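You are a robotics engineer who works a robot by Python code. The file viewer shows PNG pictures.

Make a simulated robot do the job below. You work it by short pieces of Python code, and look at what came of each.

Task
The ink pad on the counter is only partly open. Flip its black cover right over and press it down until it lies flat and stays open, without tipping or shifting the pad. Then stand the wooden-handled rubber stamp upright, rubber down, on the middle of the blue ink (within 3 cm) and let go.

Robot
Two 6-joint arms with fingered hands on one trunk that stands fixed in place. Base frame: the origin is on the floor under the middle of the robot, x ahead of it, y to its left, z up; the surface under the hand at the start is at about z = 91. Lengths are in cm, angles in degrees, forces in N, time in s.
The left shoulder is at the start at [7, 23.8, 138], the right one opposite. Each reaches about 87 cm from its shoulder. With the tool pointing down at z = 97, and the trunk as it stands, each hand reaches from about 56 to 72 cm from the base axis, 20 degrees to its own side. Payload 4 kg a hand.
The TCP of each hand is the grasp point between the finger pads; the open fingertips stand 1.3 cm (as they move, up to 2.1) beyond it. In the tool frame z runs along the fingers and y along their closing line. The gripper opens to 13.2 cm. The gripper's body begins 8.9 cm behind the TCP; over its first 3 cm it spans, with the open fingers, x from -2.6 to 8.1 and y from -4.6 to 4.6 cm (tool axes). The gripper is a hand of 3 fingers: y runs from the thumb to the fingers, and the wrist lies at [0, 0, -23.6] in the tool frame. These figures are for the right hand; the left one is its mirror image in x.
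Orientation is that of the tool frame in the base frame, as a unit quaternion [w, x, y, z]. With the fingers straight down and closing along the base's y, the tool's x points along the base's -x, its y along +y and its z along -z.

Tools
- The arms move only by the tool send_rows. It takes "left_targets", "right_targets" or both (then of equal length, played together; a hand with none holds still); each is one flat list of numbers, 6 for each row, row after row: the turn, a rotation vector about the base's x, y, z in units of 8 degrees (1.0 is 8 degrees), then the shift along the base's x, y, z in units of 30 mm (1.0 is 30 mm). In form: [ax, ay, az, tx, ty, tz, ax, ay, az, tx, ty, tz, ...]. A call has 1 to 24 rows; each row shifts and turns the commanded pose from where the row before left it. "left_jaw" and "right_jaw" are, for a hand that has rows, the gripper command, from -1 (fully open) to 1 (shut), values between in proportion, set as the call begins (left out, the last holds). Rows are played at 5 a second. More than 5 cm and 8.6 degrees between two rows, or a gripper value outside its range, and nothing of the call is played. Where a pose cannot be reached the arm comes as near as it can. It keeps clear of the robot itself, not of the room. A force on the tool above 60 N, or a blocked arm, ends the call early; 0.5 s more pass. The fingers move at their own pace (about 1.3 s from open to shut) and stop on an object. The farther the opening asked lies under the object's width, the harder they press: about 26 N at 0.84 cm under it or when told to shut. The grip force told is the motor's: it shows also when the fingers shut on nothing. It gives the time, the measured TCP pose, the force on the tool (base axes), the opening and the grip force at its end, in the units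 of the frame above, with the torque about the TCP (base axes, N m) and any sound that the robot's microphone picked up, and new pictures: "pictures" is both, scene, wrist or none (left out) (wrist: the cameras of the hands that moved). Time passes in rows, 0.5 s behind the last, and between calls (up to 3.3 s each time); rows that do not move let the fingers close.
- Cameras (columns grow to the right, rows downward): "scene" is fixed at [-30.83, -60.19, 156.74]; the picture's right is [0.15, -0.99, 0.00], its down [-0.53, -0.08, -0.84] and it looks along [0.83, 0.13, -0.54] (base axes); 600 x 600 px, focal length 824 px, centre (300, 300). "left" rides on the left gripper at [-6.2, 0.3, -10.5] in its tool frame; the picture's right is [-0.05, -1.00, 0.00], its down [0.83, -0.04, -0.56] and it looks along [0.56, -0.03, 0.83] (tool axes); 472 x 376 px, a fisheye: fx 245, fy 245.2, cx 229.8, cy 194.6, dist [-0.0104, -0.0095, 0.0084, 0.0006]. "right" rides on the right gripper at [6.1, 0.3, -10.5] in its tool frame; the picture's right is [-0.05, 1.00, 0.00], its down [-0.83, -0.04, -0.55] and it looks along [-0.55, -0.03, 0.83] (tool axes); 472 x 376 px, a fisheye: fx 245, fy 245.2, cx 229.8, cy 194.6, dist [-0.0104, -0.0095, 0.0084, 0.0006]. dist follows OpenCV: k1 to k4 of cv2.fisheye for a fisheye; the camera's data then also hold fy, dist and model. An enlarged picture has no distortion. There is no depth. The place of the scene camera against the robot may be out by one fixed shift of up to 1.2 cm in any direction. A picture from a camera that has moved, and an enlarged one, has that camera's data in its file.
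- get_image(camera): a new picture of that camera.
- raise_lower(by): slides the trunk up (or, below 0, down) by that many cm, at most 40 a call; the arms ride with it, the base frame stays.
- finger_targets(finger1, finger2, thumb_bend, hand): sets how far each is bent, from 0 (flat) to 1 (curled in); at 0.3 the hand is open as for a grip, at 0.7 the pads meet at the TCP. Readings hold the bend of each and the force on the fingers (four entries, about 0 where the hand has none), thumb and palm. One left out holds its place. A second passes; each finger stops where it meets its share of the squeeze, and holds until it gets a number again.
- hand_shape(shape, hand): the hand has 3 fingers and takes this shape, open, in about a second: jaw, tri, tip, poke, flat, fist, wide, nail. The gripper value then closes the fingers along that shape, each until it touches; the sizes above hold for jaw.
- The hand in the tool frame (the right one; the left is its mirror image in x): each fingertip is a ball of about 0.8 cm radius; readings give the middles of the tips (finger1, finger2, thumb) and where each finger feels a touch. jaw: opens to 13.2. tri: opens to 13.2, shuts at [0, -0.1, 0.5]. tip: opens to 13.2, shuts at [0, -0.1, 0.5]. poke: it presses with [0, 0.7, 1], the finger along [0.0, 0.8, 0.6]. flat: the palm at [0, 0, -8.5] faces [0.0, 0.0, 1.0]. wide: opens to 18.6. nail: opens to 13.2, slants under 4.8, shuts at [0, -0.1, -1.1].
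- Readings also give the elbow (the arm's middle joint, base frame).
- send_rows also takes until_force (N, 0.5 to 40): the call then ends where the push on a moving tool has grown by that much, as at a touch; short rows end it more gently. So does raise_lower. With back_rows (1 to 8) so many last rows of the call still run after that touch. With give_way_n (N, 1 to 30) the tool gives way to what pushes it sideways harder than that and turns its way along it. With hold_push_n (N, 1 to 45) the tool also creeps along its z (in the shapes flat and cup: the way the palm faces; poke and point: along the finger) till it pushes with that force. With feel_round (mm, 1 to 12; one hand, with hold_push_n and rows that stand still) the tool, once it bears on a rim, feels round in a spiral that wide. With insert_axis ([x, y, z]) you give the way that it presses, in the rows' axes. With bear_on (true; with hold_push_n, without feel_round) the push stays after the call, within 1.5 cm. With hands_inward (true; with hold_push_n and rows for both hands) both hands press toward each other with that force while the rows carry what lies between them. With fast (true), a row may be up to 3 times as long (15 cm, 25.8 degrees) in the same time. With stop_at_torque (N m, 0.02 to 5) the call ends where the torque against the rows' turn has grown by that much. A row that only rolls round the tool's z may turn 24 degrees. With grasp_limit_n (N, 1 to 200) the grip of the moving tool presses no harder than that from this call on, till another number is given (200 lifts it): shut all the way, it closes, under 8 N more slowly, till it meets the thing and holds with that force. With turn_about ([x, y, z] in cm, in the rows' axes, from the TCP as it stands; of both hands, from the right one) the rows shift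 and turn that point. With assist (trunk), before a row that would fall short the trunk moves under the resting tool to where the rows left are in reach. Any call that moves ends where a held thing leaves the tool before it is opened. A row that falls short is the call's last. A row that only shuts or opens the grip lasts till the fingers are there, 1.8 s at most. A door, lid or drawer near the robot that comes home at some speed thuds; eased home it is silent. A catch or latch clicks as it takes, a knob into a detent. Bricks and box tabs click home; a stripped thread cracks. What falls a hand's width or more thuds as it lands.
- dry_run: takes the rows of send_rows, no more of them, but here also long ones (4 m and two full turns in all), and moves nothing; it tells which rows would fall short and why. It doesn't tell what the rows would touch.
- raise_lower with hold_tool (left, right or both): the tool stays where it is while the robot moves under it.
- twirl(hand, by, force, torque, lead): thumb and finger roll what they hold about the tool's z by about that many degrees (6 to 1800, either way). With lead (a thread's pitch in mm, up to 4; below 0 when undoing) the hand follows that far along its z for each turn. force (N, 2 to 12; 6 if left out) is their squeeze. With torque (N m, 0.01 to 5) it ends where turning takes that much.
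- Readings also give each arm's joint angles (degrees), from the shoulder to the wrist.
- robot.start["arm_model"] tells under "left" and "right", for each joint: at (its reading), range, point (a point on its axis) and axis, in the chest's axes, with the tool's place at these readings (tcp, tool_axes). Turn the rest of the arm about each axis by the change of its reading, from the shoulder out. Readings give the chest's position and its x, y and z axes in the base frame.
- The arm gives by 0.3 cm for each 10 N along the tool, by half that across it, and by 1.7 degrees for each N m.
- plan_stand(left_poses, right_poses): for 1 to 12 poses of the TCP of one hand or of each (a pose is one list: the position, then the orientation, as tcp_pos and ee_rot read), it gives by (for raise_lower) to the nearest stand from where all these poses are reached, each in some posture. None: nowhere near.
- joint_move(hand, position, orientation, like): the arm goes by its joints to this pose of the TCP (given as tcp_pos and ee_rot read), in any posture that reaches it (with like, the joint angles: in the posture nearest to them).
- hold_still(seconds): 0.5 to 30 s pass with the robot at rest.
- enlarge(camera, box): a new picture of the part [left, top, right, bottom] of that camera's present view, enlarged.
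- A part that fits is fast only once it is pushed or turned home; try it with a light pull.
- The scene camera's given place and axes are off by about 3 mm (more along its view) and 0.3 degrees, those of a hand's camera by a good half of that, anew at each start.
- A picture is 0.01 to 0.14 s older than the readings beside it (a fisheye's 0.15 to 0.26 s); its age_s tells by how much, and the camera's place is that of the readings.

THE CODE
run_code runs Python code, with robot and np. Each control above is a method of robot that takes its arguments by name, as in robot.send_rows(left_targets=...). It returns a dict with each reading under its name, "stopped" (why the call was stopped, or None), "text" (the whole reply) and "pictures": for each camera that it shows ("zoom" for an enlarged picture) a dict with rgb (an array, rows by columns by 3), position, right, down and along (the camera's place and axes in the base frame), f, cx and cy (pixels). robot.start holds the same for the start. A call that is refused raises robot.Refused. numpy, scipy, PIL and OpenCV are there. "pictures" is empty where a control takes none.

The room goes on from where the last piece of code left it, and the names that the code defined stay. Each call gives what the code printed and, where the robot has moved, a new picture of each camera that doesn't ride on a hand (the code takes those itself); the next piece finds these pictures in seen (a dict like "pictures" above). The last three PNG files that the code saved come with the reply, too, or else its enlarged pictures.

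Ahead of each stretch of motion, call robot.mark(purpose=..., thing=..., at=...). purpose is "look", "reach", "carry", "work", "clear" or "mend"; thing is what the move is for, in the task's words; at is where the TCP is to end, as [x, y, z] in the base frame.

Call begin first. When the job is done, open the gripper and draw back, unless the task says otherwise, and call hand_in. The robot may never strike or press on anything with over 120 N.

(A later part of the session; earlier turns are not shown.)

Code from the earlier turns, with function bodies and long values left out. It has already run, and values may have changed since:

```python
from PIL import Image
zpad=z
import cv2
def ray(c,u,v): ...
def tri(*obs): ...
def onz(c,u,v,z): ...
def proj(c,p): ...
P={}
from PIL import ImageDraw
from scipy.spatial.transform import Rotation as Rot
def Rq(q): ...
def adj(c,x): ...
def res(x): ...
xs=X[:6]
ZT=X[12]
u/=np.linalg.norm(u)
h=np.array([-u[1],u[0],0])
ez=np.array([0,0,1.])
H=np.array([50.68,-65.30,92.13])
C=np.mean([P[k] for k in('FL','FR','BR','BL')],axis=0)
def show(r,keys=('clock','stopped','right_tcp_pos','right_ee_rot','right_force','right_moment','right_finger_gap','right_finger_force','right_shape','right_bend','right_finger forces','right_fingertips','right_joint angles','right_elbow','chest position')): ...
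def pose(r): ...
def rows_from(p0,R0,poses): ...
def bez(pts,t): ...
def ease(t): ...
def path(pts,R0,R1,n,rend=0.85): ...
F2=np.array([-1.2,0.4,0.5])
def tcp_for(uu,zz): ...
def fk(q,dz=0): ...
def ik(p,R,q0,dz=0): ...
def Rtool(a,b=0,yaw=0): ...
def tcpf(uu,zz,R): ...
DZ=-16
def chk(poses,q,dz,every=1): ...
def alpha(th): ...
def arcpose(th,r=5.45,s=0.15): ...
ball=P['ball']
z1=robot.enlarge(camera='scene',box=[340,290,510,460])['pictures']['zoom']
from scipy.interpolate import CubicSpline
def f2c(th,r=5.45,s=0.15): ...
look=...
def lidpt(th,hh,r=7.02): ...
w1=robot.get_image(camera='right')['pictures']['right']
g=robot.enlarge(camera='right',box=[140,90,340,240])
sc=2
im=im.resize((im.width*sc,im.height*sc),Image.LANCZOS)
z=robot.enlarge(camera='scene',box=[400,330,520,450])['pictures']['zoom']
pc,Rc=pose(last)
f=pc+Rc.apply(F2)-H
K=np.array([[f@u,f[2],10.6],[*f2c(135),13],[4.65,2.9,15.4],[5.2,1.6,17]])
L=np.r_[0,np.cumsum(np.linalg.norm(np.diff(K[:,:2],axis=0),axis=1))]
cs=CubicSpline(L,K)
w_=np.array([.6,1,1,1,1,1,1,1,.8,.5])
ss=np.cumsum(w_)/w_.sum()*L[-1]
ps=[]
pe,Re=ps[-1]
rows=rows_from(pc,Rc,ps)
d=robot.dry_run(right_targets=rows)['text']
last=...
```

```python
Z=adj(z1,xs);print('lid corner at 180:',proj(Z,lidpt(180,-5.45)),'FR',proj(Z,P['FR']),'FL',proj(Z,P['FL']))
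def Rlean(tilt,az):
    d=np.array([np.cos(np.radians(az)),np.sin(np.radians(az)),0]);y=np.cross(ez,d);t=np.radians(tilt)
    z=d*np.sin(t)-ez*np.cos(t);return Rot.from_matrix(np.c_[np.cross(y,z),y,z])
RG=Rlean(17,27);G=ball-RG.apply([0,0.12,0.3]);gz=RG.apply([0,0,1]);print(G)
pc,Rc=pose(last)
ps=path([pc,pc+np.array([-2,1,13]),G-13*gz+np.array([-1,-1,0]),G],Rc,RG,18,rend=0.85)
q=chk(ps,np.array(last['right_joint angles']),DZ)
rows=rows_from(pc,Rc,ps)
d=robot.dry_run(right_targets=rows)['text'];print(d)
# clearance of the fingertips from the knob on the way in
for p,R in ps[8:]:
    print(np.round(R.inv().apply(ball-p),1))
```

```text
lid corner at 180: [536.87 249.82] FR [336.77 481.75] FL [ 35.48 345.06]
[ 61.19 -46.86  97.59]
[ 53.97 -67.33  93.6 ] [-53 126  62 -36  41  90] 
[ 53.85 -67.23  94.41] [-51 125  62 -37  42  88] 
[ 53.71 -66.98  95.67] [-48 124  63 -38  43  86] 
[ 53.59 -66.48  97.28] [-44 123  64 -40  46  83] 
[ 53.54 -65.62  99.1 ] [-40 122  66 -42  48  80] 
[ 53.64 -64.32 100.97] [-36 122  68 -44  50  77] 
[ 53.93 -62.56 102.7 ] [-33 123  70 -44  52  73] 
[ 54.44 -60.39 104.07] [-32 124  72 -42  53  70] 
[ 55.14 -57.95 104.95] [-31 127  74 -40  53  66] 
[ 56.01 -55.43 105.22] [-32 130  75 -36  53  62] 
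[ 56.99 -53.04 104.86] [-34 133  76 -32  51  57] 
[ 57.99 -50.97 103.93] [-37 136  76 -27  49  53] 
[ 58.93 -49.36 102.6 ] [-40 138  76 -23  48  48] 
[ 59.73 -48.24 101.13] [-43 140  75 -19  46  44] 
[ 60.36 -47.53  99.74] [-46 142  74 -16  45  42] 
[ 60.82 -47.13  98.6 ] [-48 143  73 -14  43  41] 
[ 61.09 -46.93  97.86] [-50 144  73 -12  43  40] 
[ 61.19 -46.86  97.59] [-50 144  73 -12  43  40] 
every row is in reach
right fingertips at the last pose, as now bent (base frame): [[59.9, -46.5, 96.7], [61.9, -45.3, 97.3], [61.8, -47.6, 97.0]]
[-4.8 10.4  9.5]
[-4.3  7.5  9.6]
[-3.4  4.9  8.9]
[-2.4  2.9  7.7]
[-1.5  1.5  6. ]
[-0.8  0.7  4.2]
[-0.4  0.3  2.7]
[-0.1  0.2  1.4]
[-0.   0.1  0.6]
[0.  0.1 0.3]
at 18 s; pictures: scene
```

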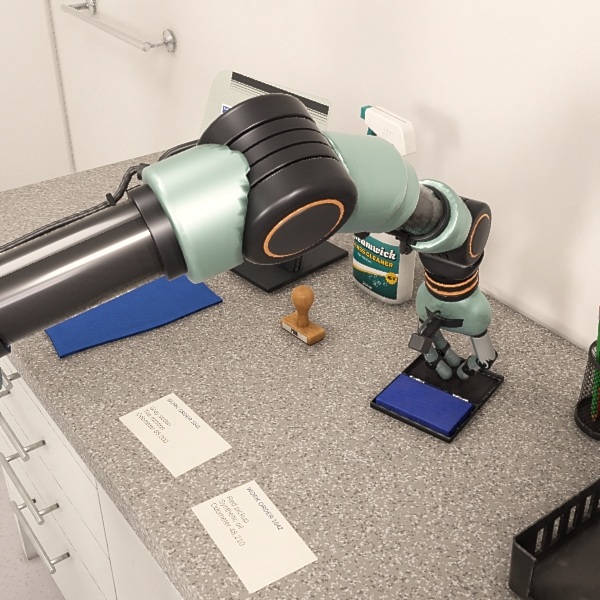

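```python
robot.mark(purpose='reach',thing='wooden-handled rubber stamp',at=[float(x) for x in G])
r=robot.send_rows(right_targets=rows,right_jaw=0.0);show(r);last=r
w2=robot.get_image(camera='right')['pictures']['right']
z=robot.enlarge(camera='right',box=[130,90,330,290])['pictures']['zoom'];rz2=z
im=Image.fromarray(z['rgb']).resize((944,944),Image.LANCZOS);d=ImageDraw.Draw(im)
a=proj(z,ball)*2;rr=2*1.56*z['f']/((ball-z['position'])@z['along']);d.ellipse([a[0]-rr,a[1]-rr,a[0]+rr,a[1]+rr],outline='red');im.save('r.png');print(a,rr)
z3=robot.enlarge(camera='scene',box=[245,240,365,360])['pictures']['zoom'];Image.fromarray(z3['rgb']).save('a.png')
z4=robot.enlarge(camera='scene',box=[360,310,520,470])['pictures']['zoom'];Image.fromarray(z4['rgb']).save('b.png')
p_,R_=pose(r);print(R_.inv().apply(ball-p_))
```

```text
clock 21.9
stopped None
right_tcp_pos [61.35, -46.71, 97.52]
right_ee_rot [0.142, -0.228, 0.963, 0.033]
right_force [0.7, -0.7, -0.5]
right_moment [0.0, 0.01, -0.04]
right_finger_gap 6.59
right_finger_force 0.0
right_shape jaw
right_bend [0.5, 0.5, 0.5]
right_finger forces [0.0, 0.1, 0.1, 0.0, 0.0, 0.0]
right_fingertips [[1.24, 4.1, 0.5], [-1.25, 4.12, 0.63], [0.07, -4.17, 0.45]]
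right_joint angles [-49.3, 143.4, 0.0, 73.9, -13.0, 41.9, 41.1]
right_elbow [28.52, -42.84, 136.35]
chest position [0.38, 0.02, 122.0]
* right joints allow a turn about the tool's z of [130.0, -210.0]
[479.97 422.78] 127.643780403579
[0.18 0.05 0.17]
at 22 s; pictures: scene, r.png, a.png, b.png
```

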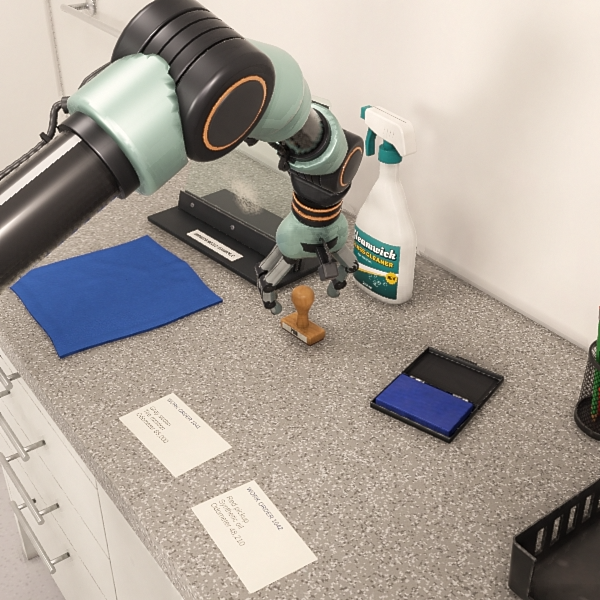

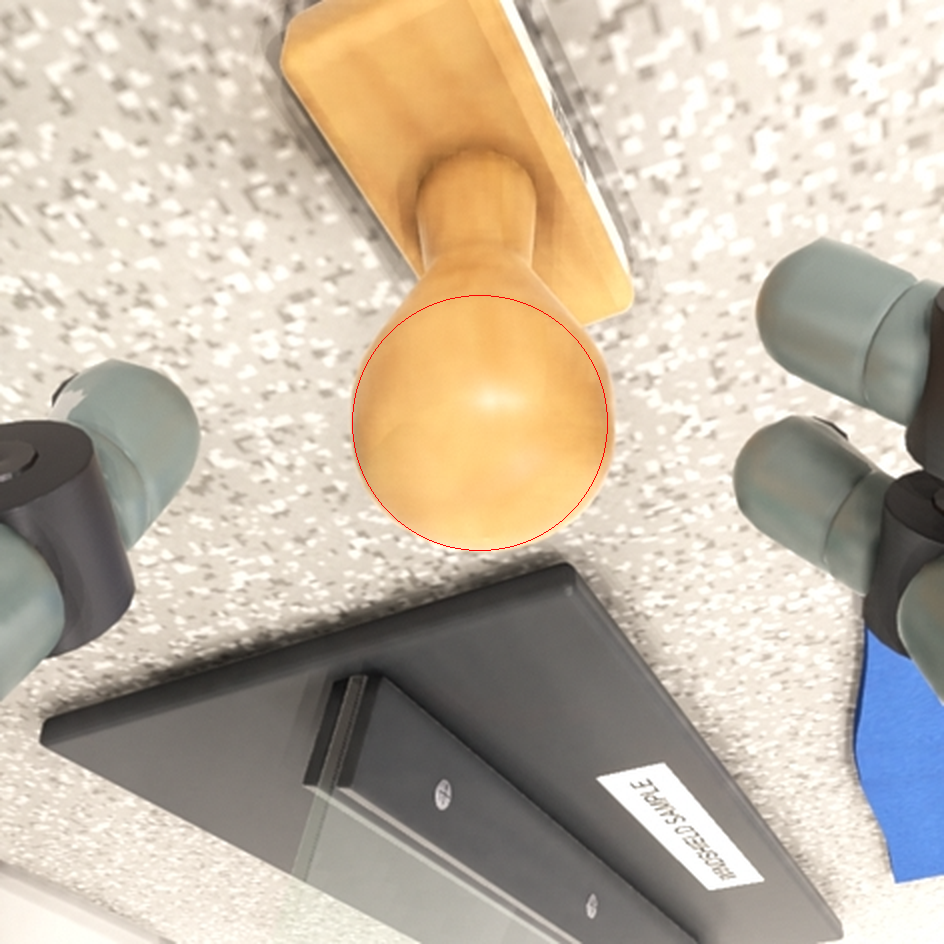

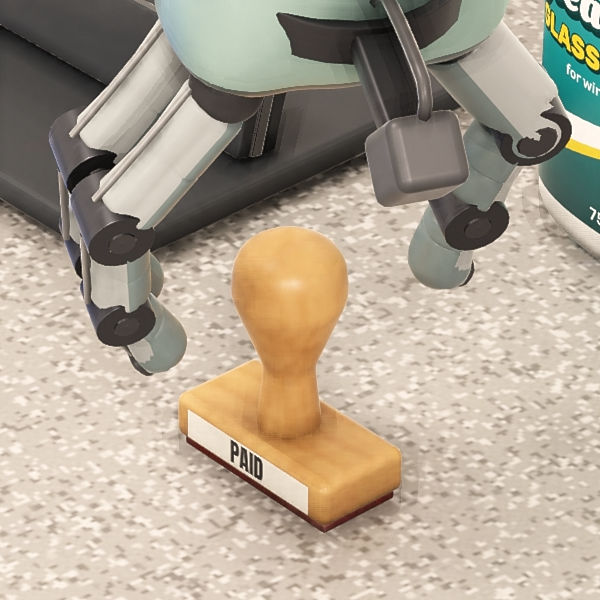

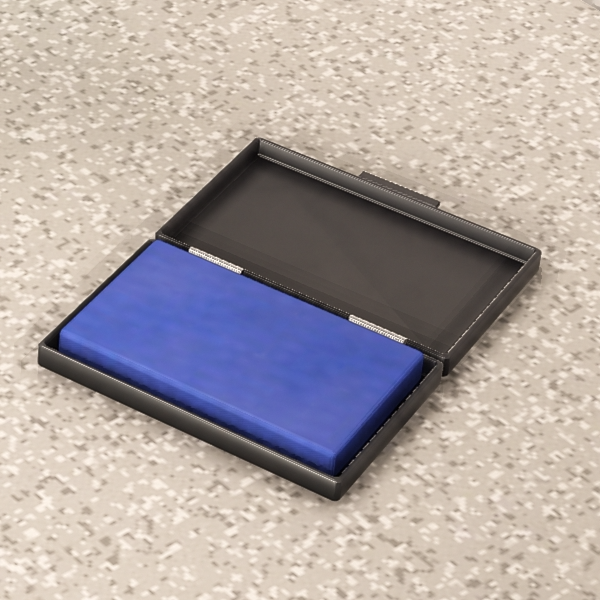

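```python
pc,Rc=pose(last);dlt=Rc.apply([0.15,0,-0.2])
robot.mark(purpose='reach',thing='wooden-handled rubber stamp',at=[float(x) for x in pc+dlt])
rows=[0,0,0]+[float(x) for x in dlt/3]+[0.0]*6*7
r=robot.send_rows(right_targets=rows,right_jaw=1.0,grasp_limit_n=9);show(r);last=r
z=robot.enlarge(camera='right',box=[130,70,330,270])['pictures']['zoom'];rz3=z
Image.fromarray(z['rgb']).resize((944,944),Image.LANCZOS).save('r.png')
z3=robot.enlarge(camera='scene',box=[245,240,365,360])['pictures']['zoom'];Image.fromarray(z3['rgb']).save('a.png')
```

```text
clock 24.0
stopped None
right_tcp_pos [61.1, -46.99, 97.6]
right_ee_rot [0.142, -0.232, 0.962, 0.034]
right_force [0.0, 0.0, 0.2]
right_moment [0.0, 0.0, 0.0]
right_finger_gap 2.46
right_finger_force 6.5
right_shape jaw
right_bend [0.63, 0.63, 0.62]
right_finger forces [1.7, 2.7, 0.0, 0.1, 4.3, 0.0]
right_fingertips [[1.24, 1.98, 0.49], [-1.22, 2.0, 0.48], [0.0, -2.06, 0.42]]
right_joint angles [-48.9, 143.1, 0.0, 74.0, -13.3, 42.3, 40.6]
right_elbow [28.33, -42.94, 136.49]
chest position [0.4, 0.01, 122.0]
* right_mean force [0.02, -0.09, 0.22]
* right_touch [[0.78, 1.34, 0.54], [-0.79, 1.37, 0.64], [-0.03, -1.33, 0.58]]
* right joints allow a turn about the tool's z of [130.0, -210.0]
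at 24 s; pictures: scene, r.png, a.png
```

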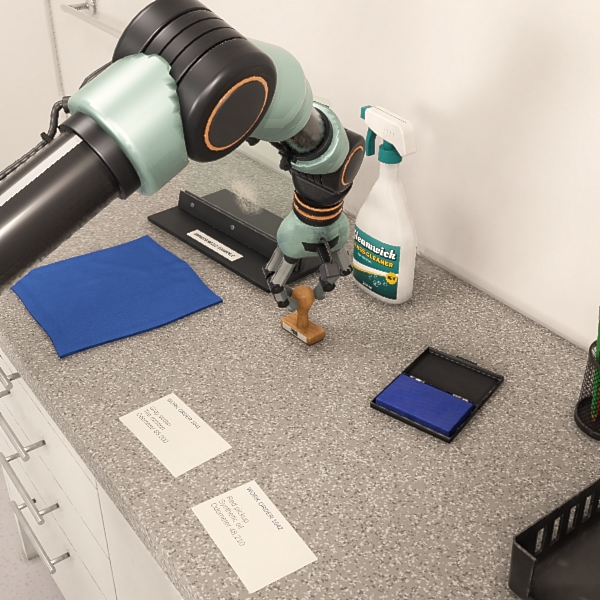

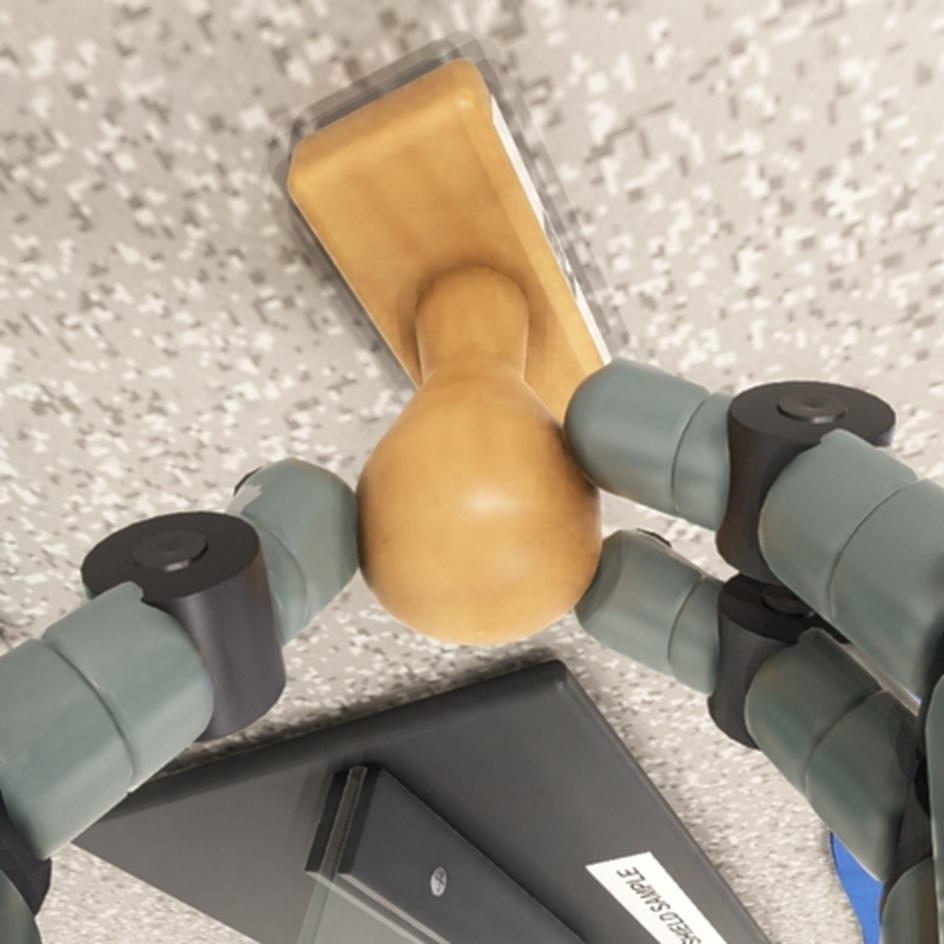

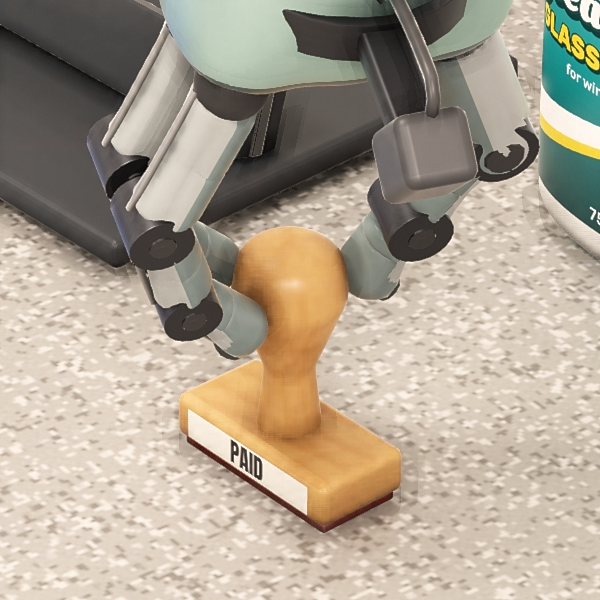

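```python
pc,Rc=pose(last);off=Rc.inv().apply(np.array([61.17,-46.72,97.3])-pc)
RS=Rot.from_rotvec(ez*np.radians(12))*Rc
ZI=92.38
ballS=np.array([C[0],C[1],97.3+ZI-ZT]);SP=ballS-RS.apply(off);print(SP)
hov=SP+0.9*ez
ps=path([pc,pc+8*ez,hov+6*ez,hov],Rc,RS,17,rend=0.9)
q=chk(ps,np.array(last['right_joint angles']),DZ,2)
rows=rows_from(pc,Rc,ps)
d=robot.dry_run(right_targets=rows)['text'];print(d)
if 'fall short' not in d:
    robot.mark(purpose='carry',thing='rubber stamp to the middle of the blue ink',at=[float(x) for x in SP])
    r=robot.send_rows(right_targets=rows);show(r);last=r
    z=robot.enlarge(camera='right',box=[130,70,330,270])['pictures']['zoom'];rz4=z
    Image.fromarray(z['rgb']).resize((944,944),Image.LANCZOS).save('r.png')
    z4=robot.enlarge(camera='scene',box=[360,310,520,470])['pictures']['zoom'];Image.fromarray(z4['rgb']).save('a.png')
```

```text
[ 47.55 -63.86  98.77]
[ 61.1  -47.    97.86] [-50 144  72 -12  43  40] 
[ 60.76 -47.42  99.67] [-47 143  72 -14  46  40] 
[ 59.26 -49.29 101.91] [-43 139  73 -18  49  38] 
[ 56.79 -52.36 103.36] [-38 133  73 -25  54  36] 
[ 53.93 -55.91 103.91] [-33 126  72 -31  58  33] 
[ 51.15 -59.38 103.6 ] [-30 120  70 -37  63  29] 
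[ 48.87 -62.22 102.45] [-28 115  67 -41  66  25] 
[ 47.68 -63.7  100.64] [-28 112  66 -42  66  22] 
[ 47.55 -63.86  99.67] [-30 112  66 -42  65  21] 
every row is in reach
right fingertips at the last pose, as now bent (base frame): [[45.5, -62.8, 98.9], [47.3, -61.4, 99.6], [48.9, -65.3, 99.3]]
clock 27.9
stopped None
right_tcp_pos [47.35, -63.84, 99.67]
right_ee_rot [0.14, -0.326, 0.933, 0.05]
right_force [0.2, 0.1, -0.9]
right_moment [0.0, 0.0, -0.04]
right_finger_gap 2.33
right_finger_force 7.8
right_shape jaw
right_bend [0.63, 0.63, 0.63]
right_finger forces [3.0, 3.5, 0.1, 0.0, 6.2, 0.1]
right_fingertips [[1.22, 1.92, 0.49], [-1.24, 1.93, 0.55], [0.01, -1.99, 0.42]]
right_joint angles [-27.0, 110.0, 0.0, 66.8, -44.7, 65.3, 22.5]
right_elbow [14.56, -53.87, 130.47]
chest position [0.2, -0.12, 121.9]
* right_touch [[0.8, 1.46, 0.49], [-0.9, 1.35, 0.62], [-0.04, -1.36, 0.63]]
* right joints allow a turn about the tool's z of [150.0, -190.0]
at 28 s; pictures: scene, r.png, a.png
```

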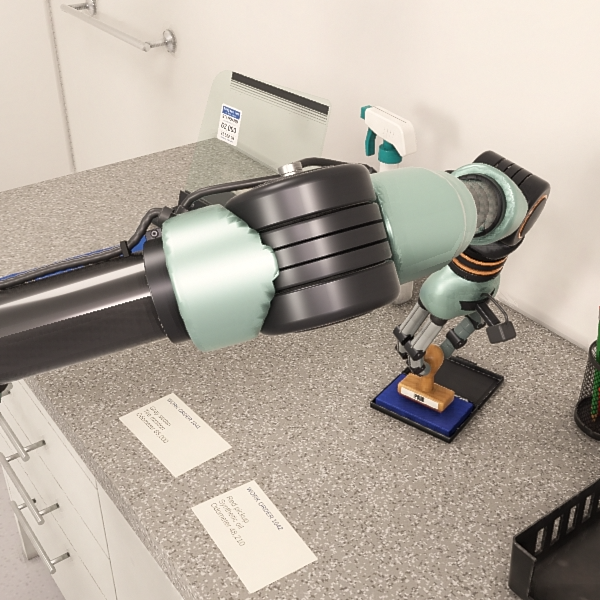

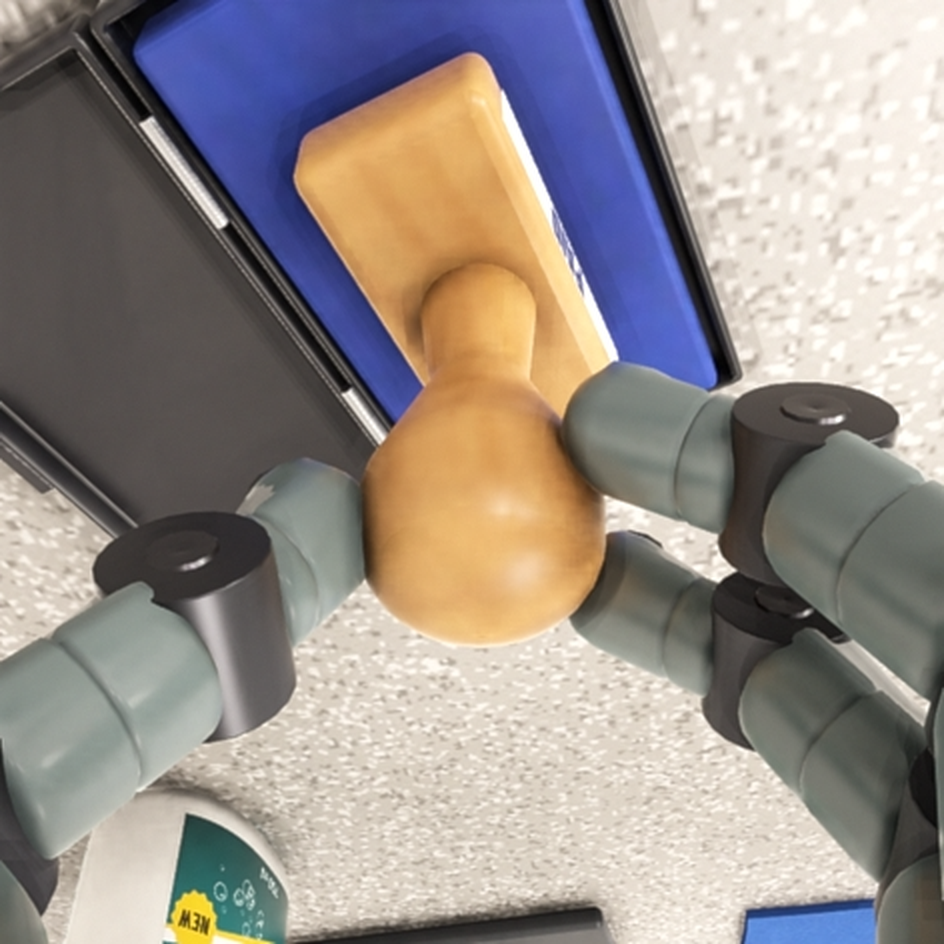

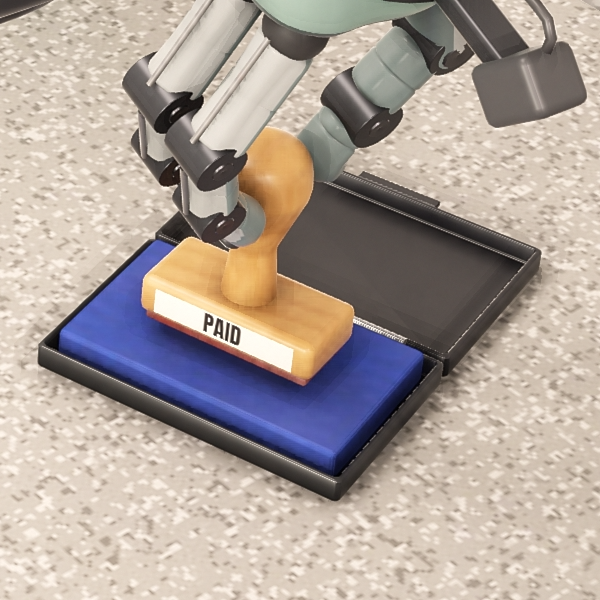

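```python
rows=[]
for dz_ in [0.3,0.25,0.2]+[0.1]*8: rows+=[0,0,0,0,0,-dz_/3]
r=robot.send_rows(right_targets=rows,until_force=2.0);show(r);last=r
z=robot.enlarge(camera='right',box=[130,70,330,270])['pictures']['zoom'];rz4=z
Image.fromarray(z['rgb']).resize((944,944),Image.LANCZOS).save('r.png')
z4=robot.enlarge(camera='scene',box=[360,310,520,470])['pictures']['zoom'];Image.fromarray(z4['rgb']).save('a.png')
```

```text
clock 29.4
stopped stopped in row 5 (right hand): the force on the tool changed by as much as was asked; the commanded pose now lies on the row's line, as far along as the tool got
right_tcp_pos [47.47, -63.73, 99.09]
right_ee_rot [0.139, -0.327, 0.933, 0.05]
right_force [0.2, -0.2, 0.1]
right_moment [-0.04, 0.04, -0.01]
right_finger_gap 2.32
right_finger_force 7.9
right_shape jaw
right_bend [0.63, 0.63, 0.63]
right_finger forces [3.2, 3.9, 0.1, 0.0, 6.8, 0.0]
right_fingertips [[1.22, 1.92, 0.49], [-1.24, 1.93, 0.55], [0.01, -1.99, 0.42]]
right_joint angles [-28.6, 110.5, 0.0, 66.6, -43.4, 64.3, 21.9]
right_elbow [14.97, -53.55, 130.87]
chest position [0.21, -0.11, 121.9]
* right_touch [[0.79, 1.36, 0.56], [-0.87, 1.4, 0.58], [0.03, -1.41, 0.64]]
* right joints allow a turn about the tool's z of [150.0, -190.0]
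* stopped in row 5 (right hand) the force on the tool changed by as much as was asked; the commanded pose now lies on the row's line, as far along as the tool got
at 29 s; pictures: scene, r.png, a.png
```

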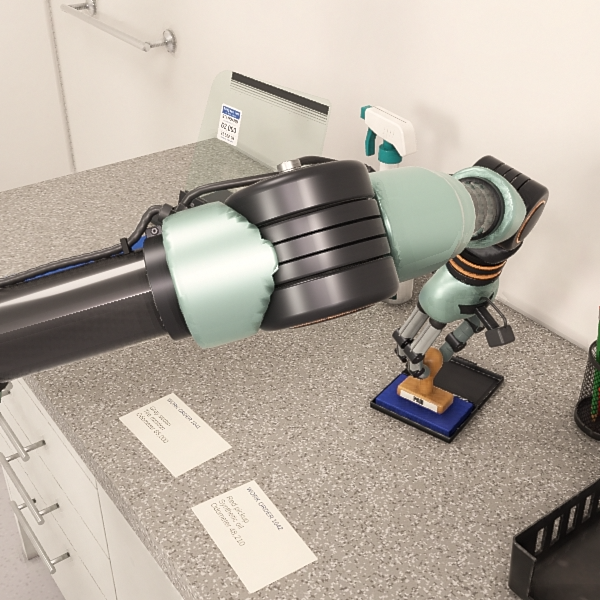

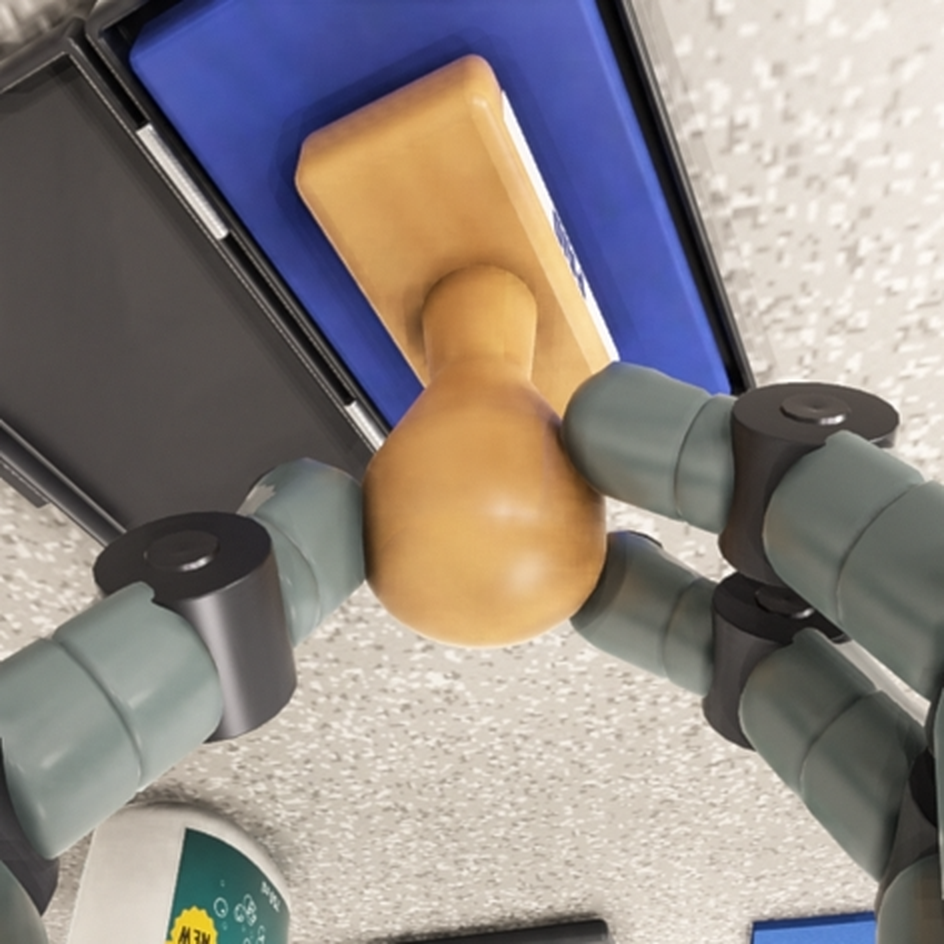

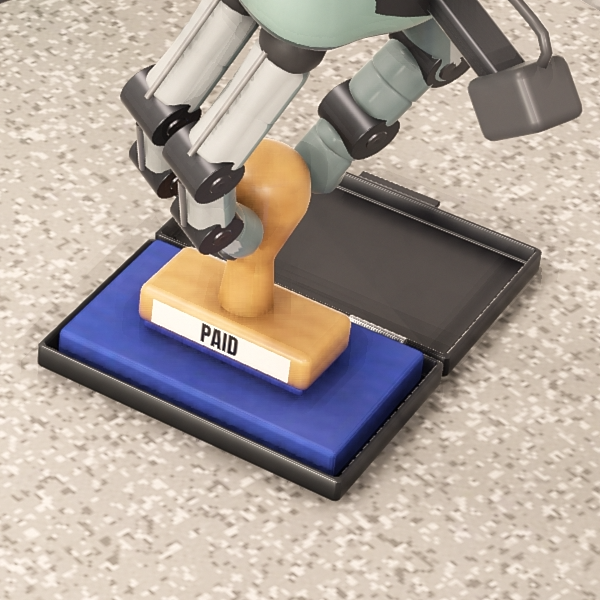

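```python
pc,Rc=pose(last);gz=Rc.apply([0,0,1]);up=pc+np.array([0.5,3.0,14])
ps=path([pc,pc-3*gz+5*ez,up],Rc,Rc,9)
q=chk(ps,np.array(last['right_joint angles']),DZ,2)
rows=rows_from(pc,Rc,ps);d=robot.dry_run(right_targets=rows)['text'];print(d)
robot.mark(purpose='clear',thing='rubber stamp',at=[float(x) for x in up])
r=robot.send_rows(right_targets=[0.0]*6,right_jaw=-0.1);show(r);last=r
if r['right_finger_gap']>5 and 'fall short' not in d:
    r=robot.send_rows(right_targets=rows,right_jaw=-1.0);show(r);last=r
w5=robot.get_image(camera='right')['pictures']['right']
Image.fromarray(w5['rgb']).resize((944,752),Image.LANCZOS).save('r.png')
z5=robot.enlarge(camera='scene',box=[360,310,520,470])['pictures']['zoom'];Image.fromarray(z5['rgb']).save('a.png')
```

```text
[ 47.43 -63.76  99.59] [-29 111  66 -43  65  22] 
[ 47.25 -63.75 102.86] [-23 111  66 -46  69  24] 
[ 47.3  -63.02 107.52] [-18 113  66 -47  74  26] 
[ 47.7  -61.58 111.48] [-16 117  67 -45  77  29] 
[ 47.97 -60.73 113.09] [-15 118  67 -44  78  30] 
every row is in reach
right fingertips at the last pose, as now bent (base frame): [[46.0, -59.9, 112.3], [47.8, -58.5, 113.0], [49.4, -62.3, 112.7]]
clock 30.8
stopped None
right_tcp_pos [47.47, -63.73, 99.09]
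right_ee_rot [0.139, -0.327, 0.933, 0.05]
right_force [-0.3, 0.7, 0.0]
right_moment [0.01, 0.0, -0.02]
right_finger_gap 7.32
right_finger_force 0.0
right_shape jaw
right_bend [0.48, 0.48, 0.48]
right_finger forces [0.0, 0.0, 0.0, 0.1, 0.0, 0.0]
right_fingertips [[1.2, 4.42, 0.44], [-1.26, 4.4, 0.63], [0.0, -4.51, 0.54]]
right_joint angles [-28.6, 110.5, 0.0, 66.6, -43.4, 64.3, 21.9]
right_elbow [14.97, -53.55, 130.87]
chest position [0.21, -0.11, 121.9]
* right_mean force [0.02, 0.16, -0.05]
* right joints allow a turn about the tool's z of [150.0, -190.0]
clock 32.9
stopped None
right_tcp_pos [47.86, -60.8, 113.19]
right_ee_rot [0.138, -0.33, 0.933, 0.051]
right_force [-0.7, -0.5, 0.3]
right_moment [-0.02, -0.01, -0.01]
right_finger_gap 13.09
right_finger_force 0.0
right_shape jaw
right_bend [0.3, 0.3, 0.3]
right_finger forces [0.0, 0.0, 0.1, 0.0, 0.0, 0.0]
right_fingertips [[1.2, 7.42, 0.53], [-1.16, 7.33, 0.5], [-0.03, -7.49, 0.37]]
right_joint angles [-13.6, 117.8, 0.0, 67.8, -44.5, 78.7, 29.5]
right_elbow [13.66, -52.2, 136.0]
chest position [0.2, -0.09, 121.9]
* right joints allow a turn about the tool's z of [140.0, -200.0]
at 33 s; pictures: scene, r.png, a.png
```

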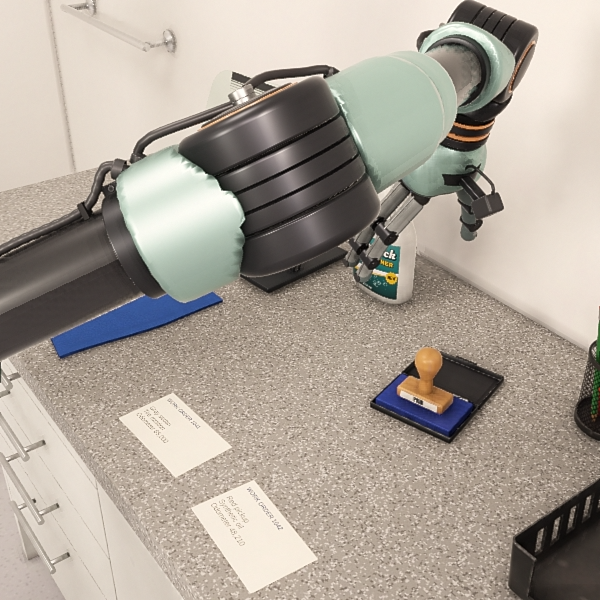

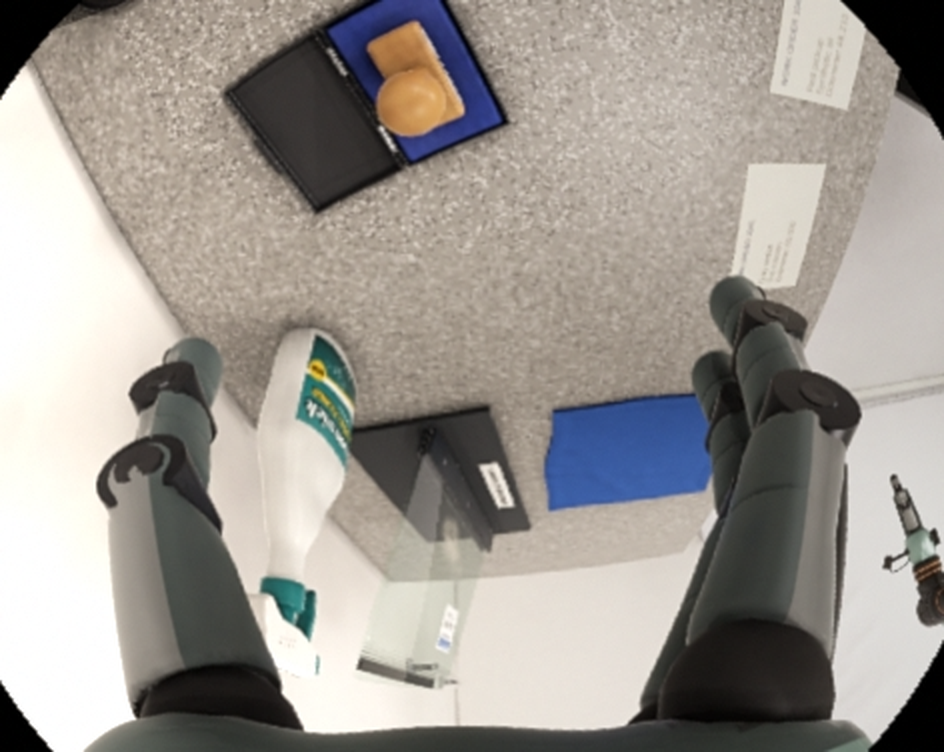

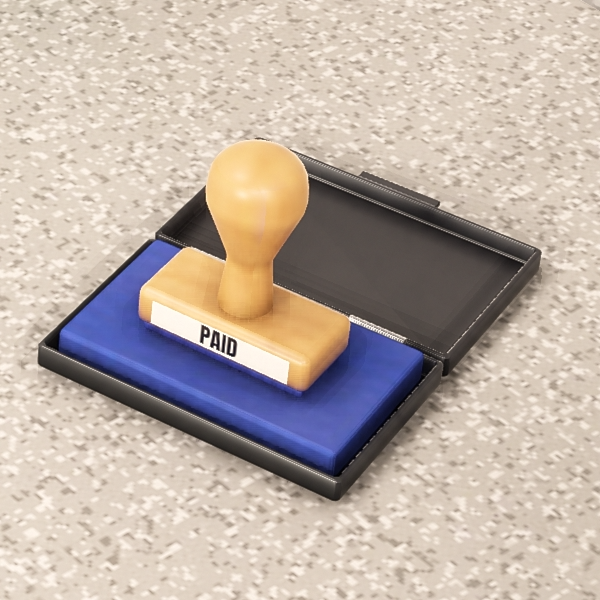

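```python
b,e=tri((adj(z5,xs),257,190),(w5,412/2,103/2));print('knob',b,e,'offset from ink middle',np.linalg.norm((b-C)[:2]))
z=robot.enlarge(camera='scene',box=[355,320,495,460])['pictures']['zoom']
Image.fromarray(np.hstack([zpad['rgb'],z['rgb']])).save('a.png')
a=cv2.cvtColor(zpad['rgb'],cv2.COLOR_RGB2GRAY);c=cv2.cvtColor(z['rgb'],cv2.COLOR_RGB2GRAY)
for x,y in((70,355),(408,510)):
    m=cv2.matchTemplate(c[y-40:y+40,x-40:x+40],a[y-20:y+20,x-20:x+20],cv2.TM_CCOEFF_NORMED);print('pad corner shift px',np.array(cv2.minMaxLoc(m)[3])-20,m.max())
```

```text
knob [ 47.52 -63.63  98.57] [0.04, 0.04] offset from ink middle 0.058559581731998066
pad corner shift px [0 0] 0.9972195
pad corner shift px [0 0] 0.98890936
at 33 s; pictures: a.png
```

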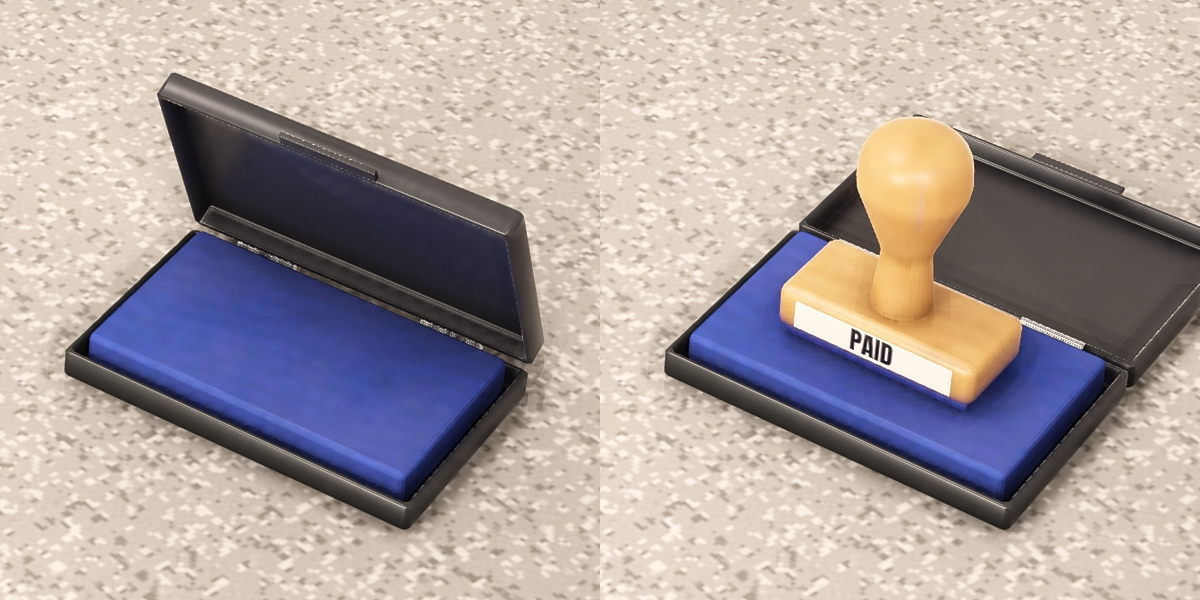

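Request:
hand_in()

```text
Handed in.
```

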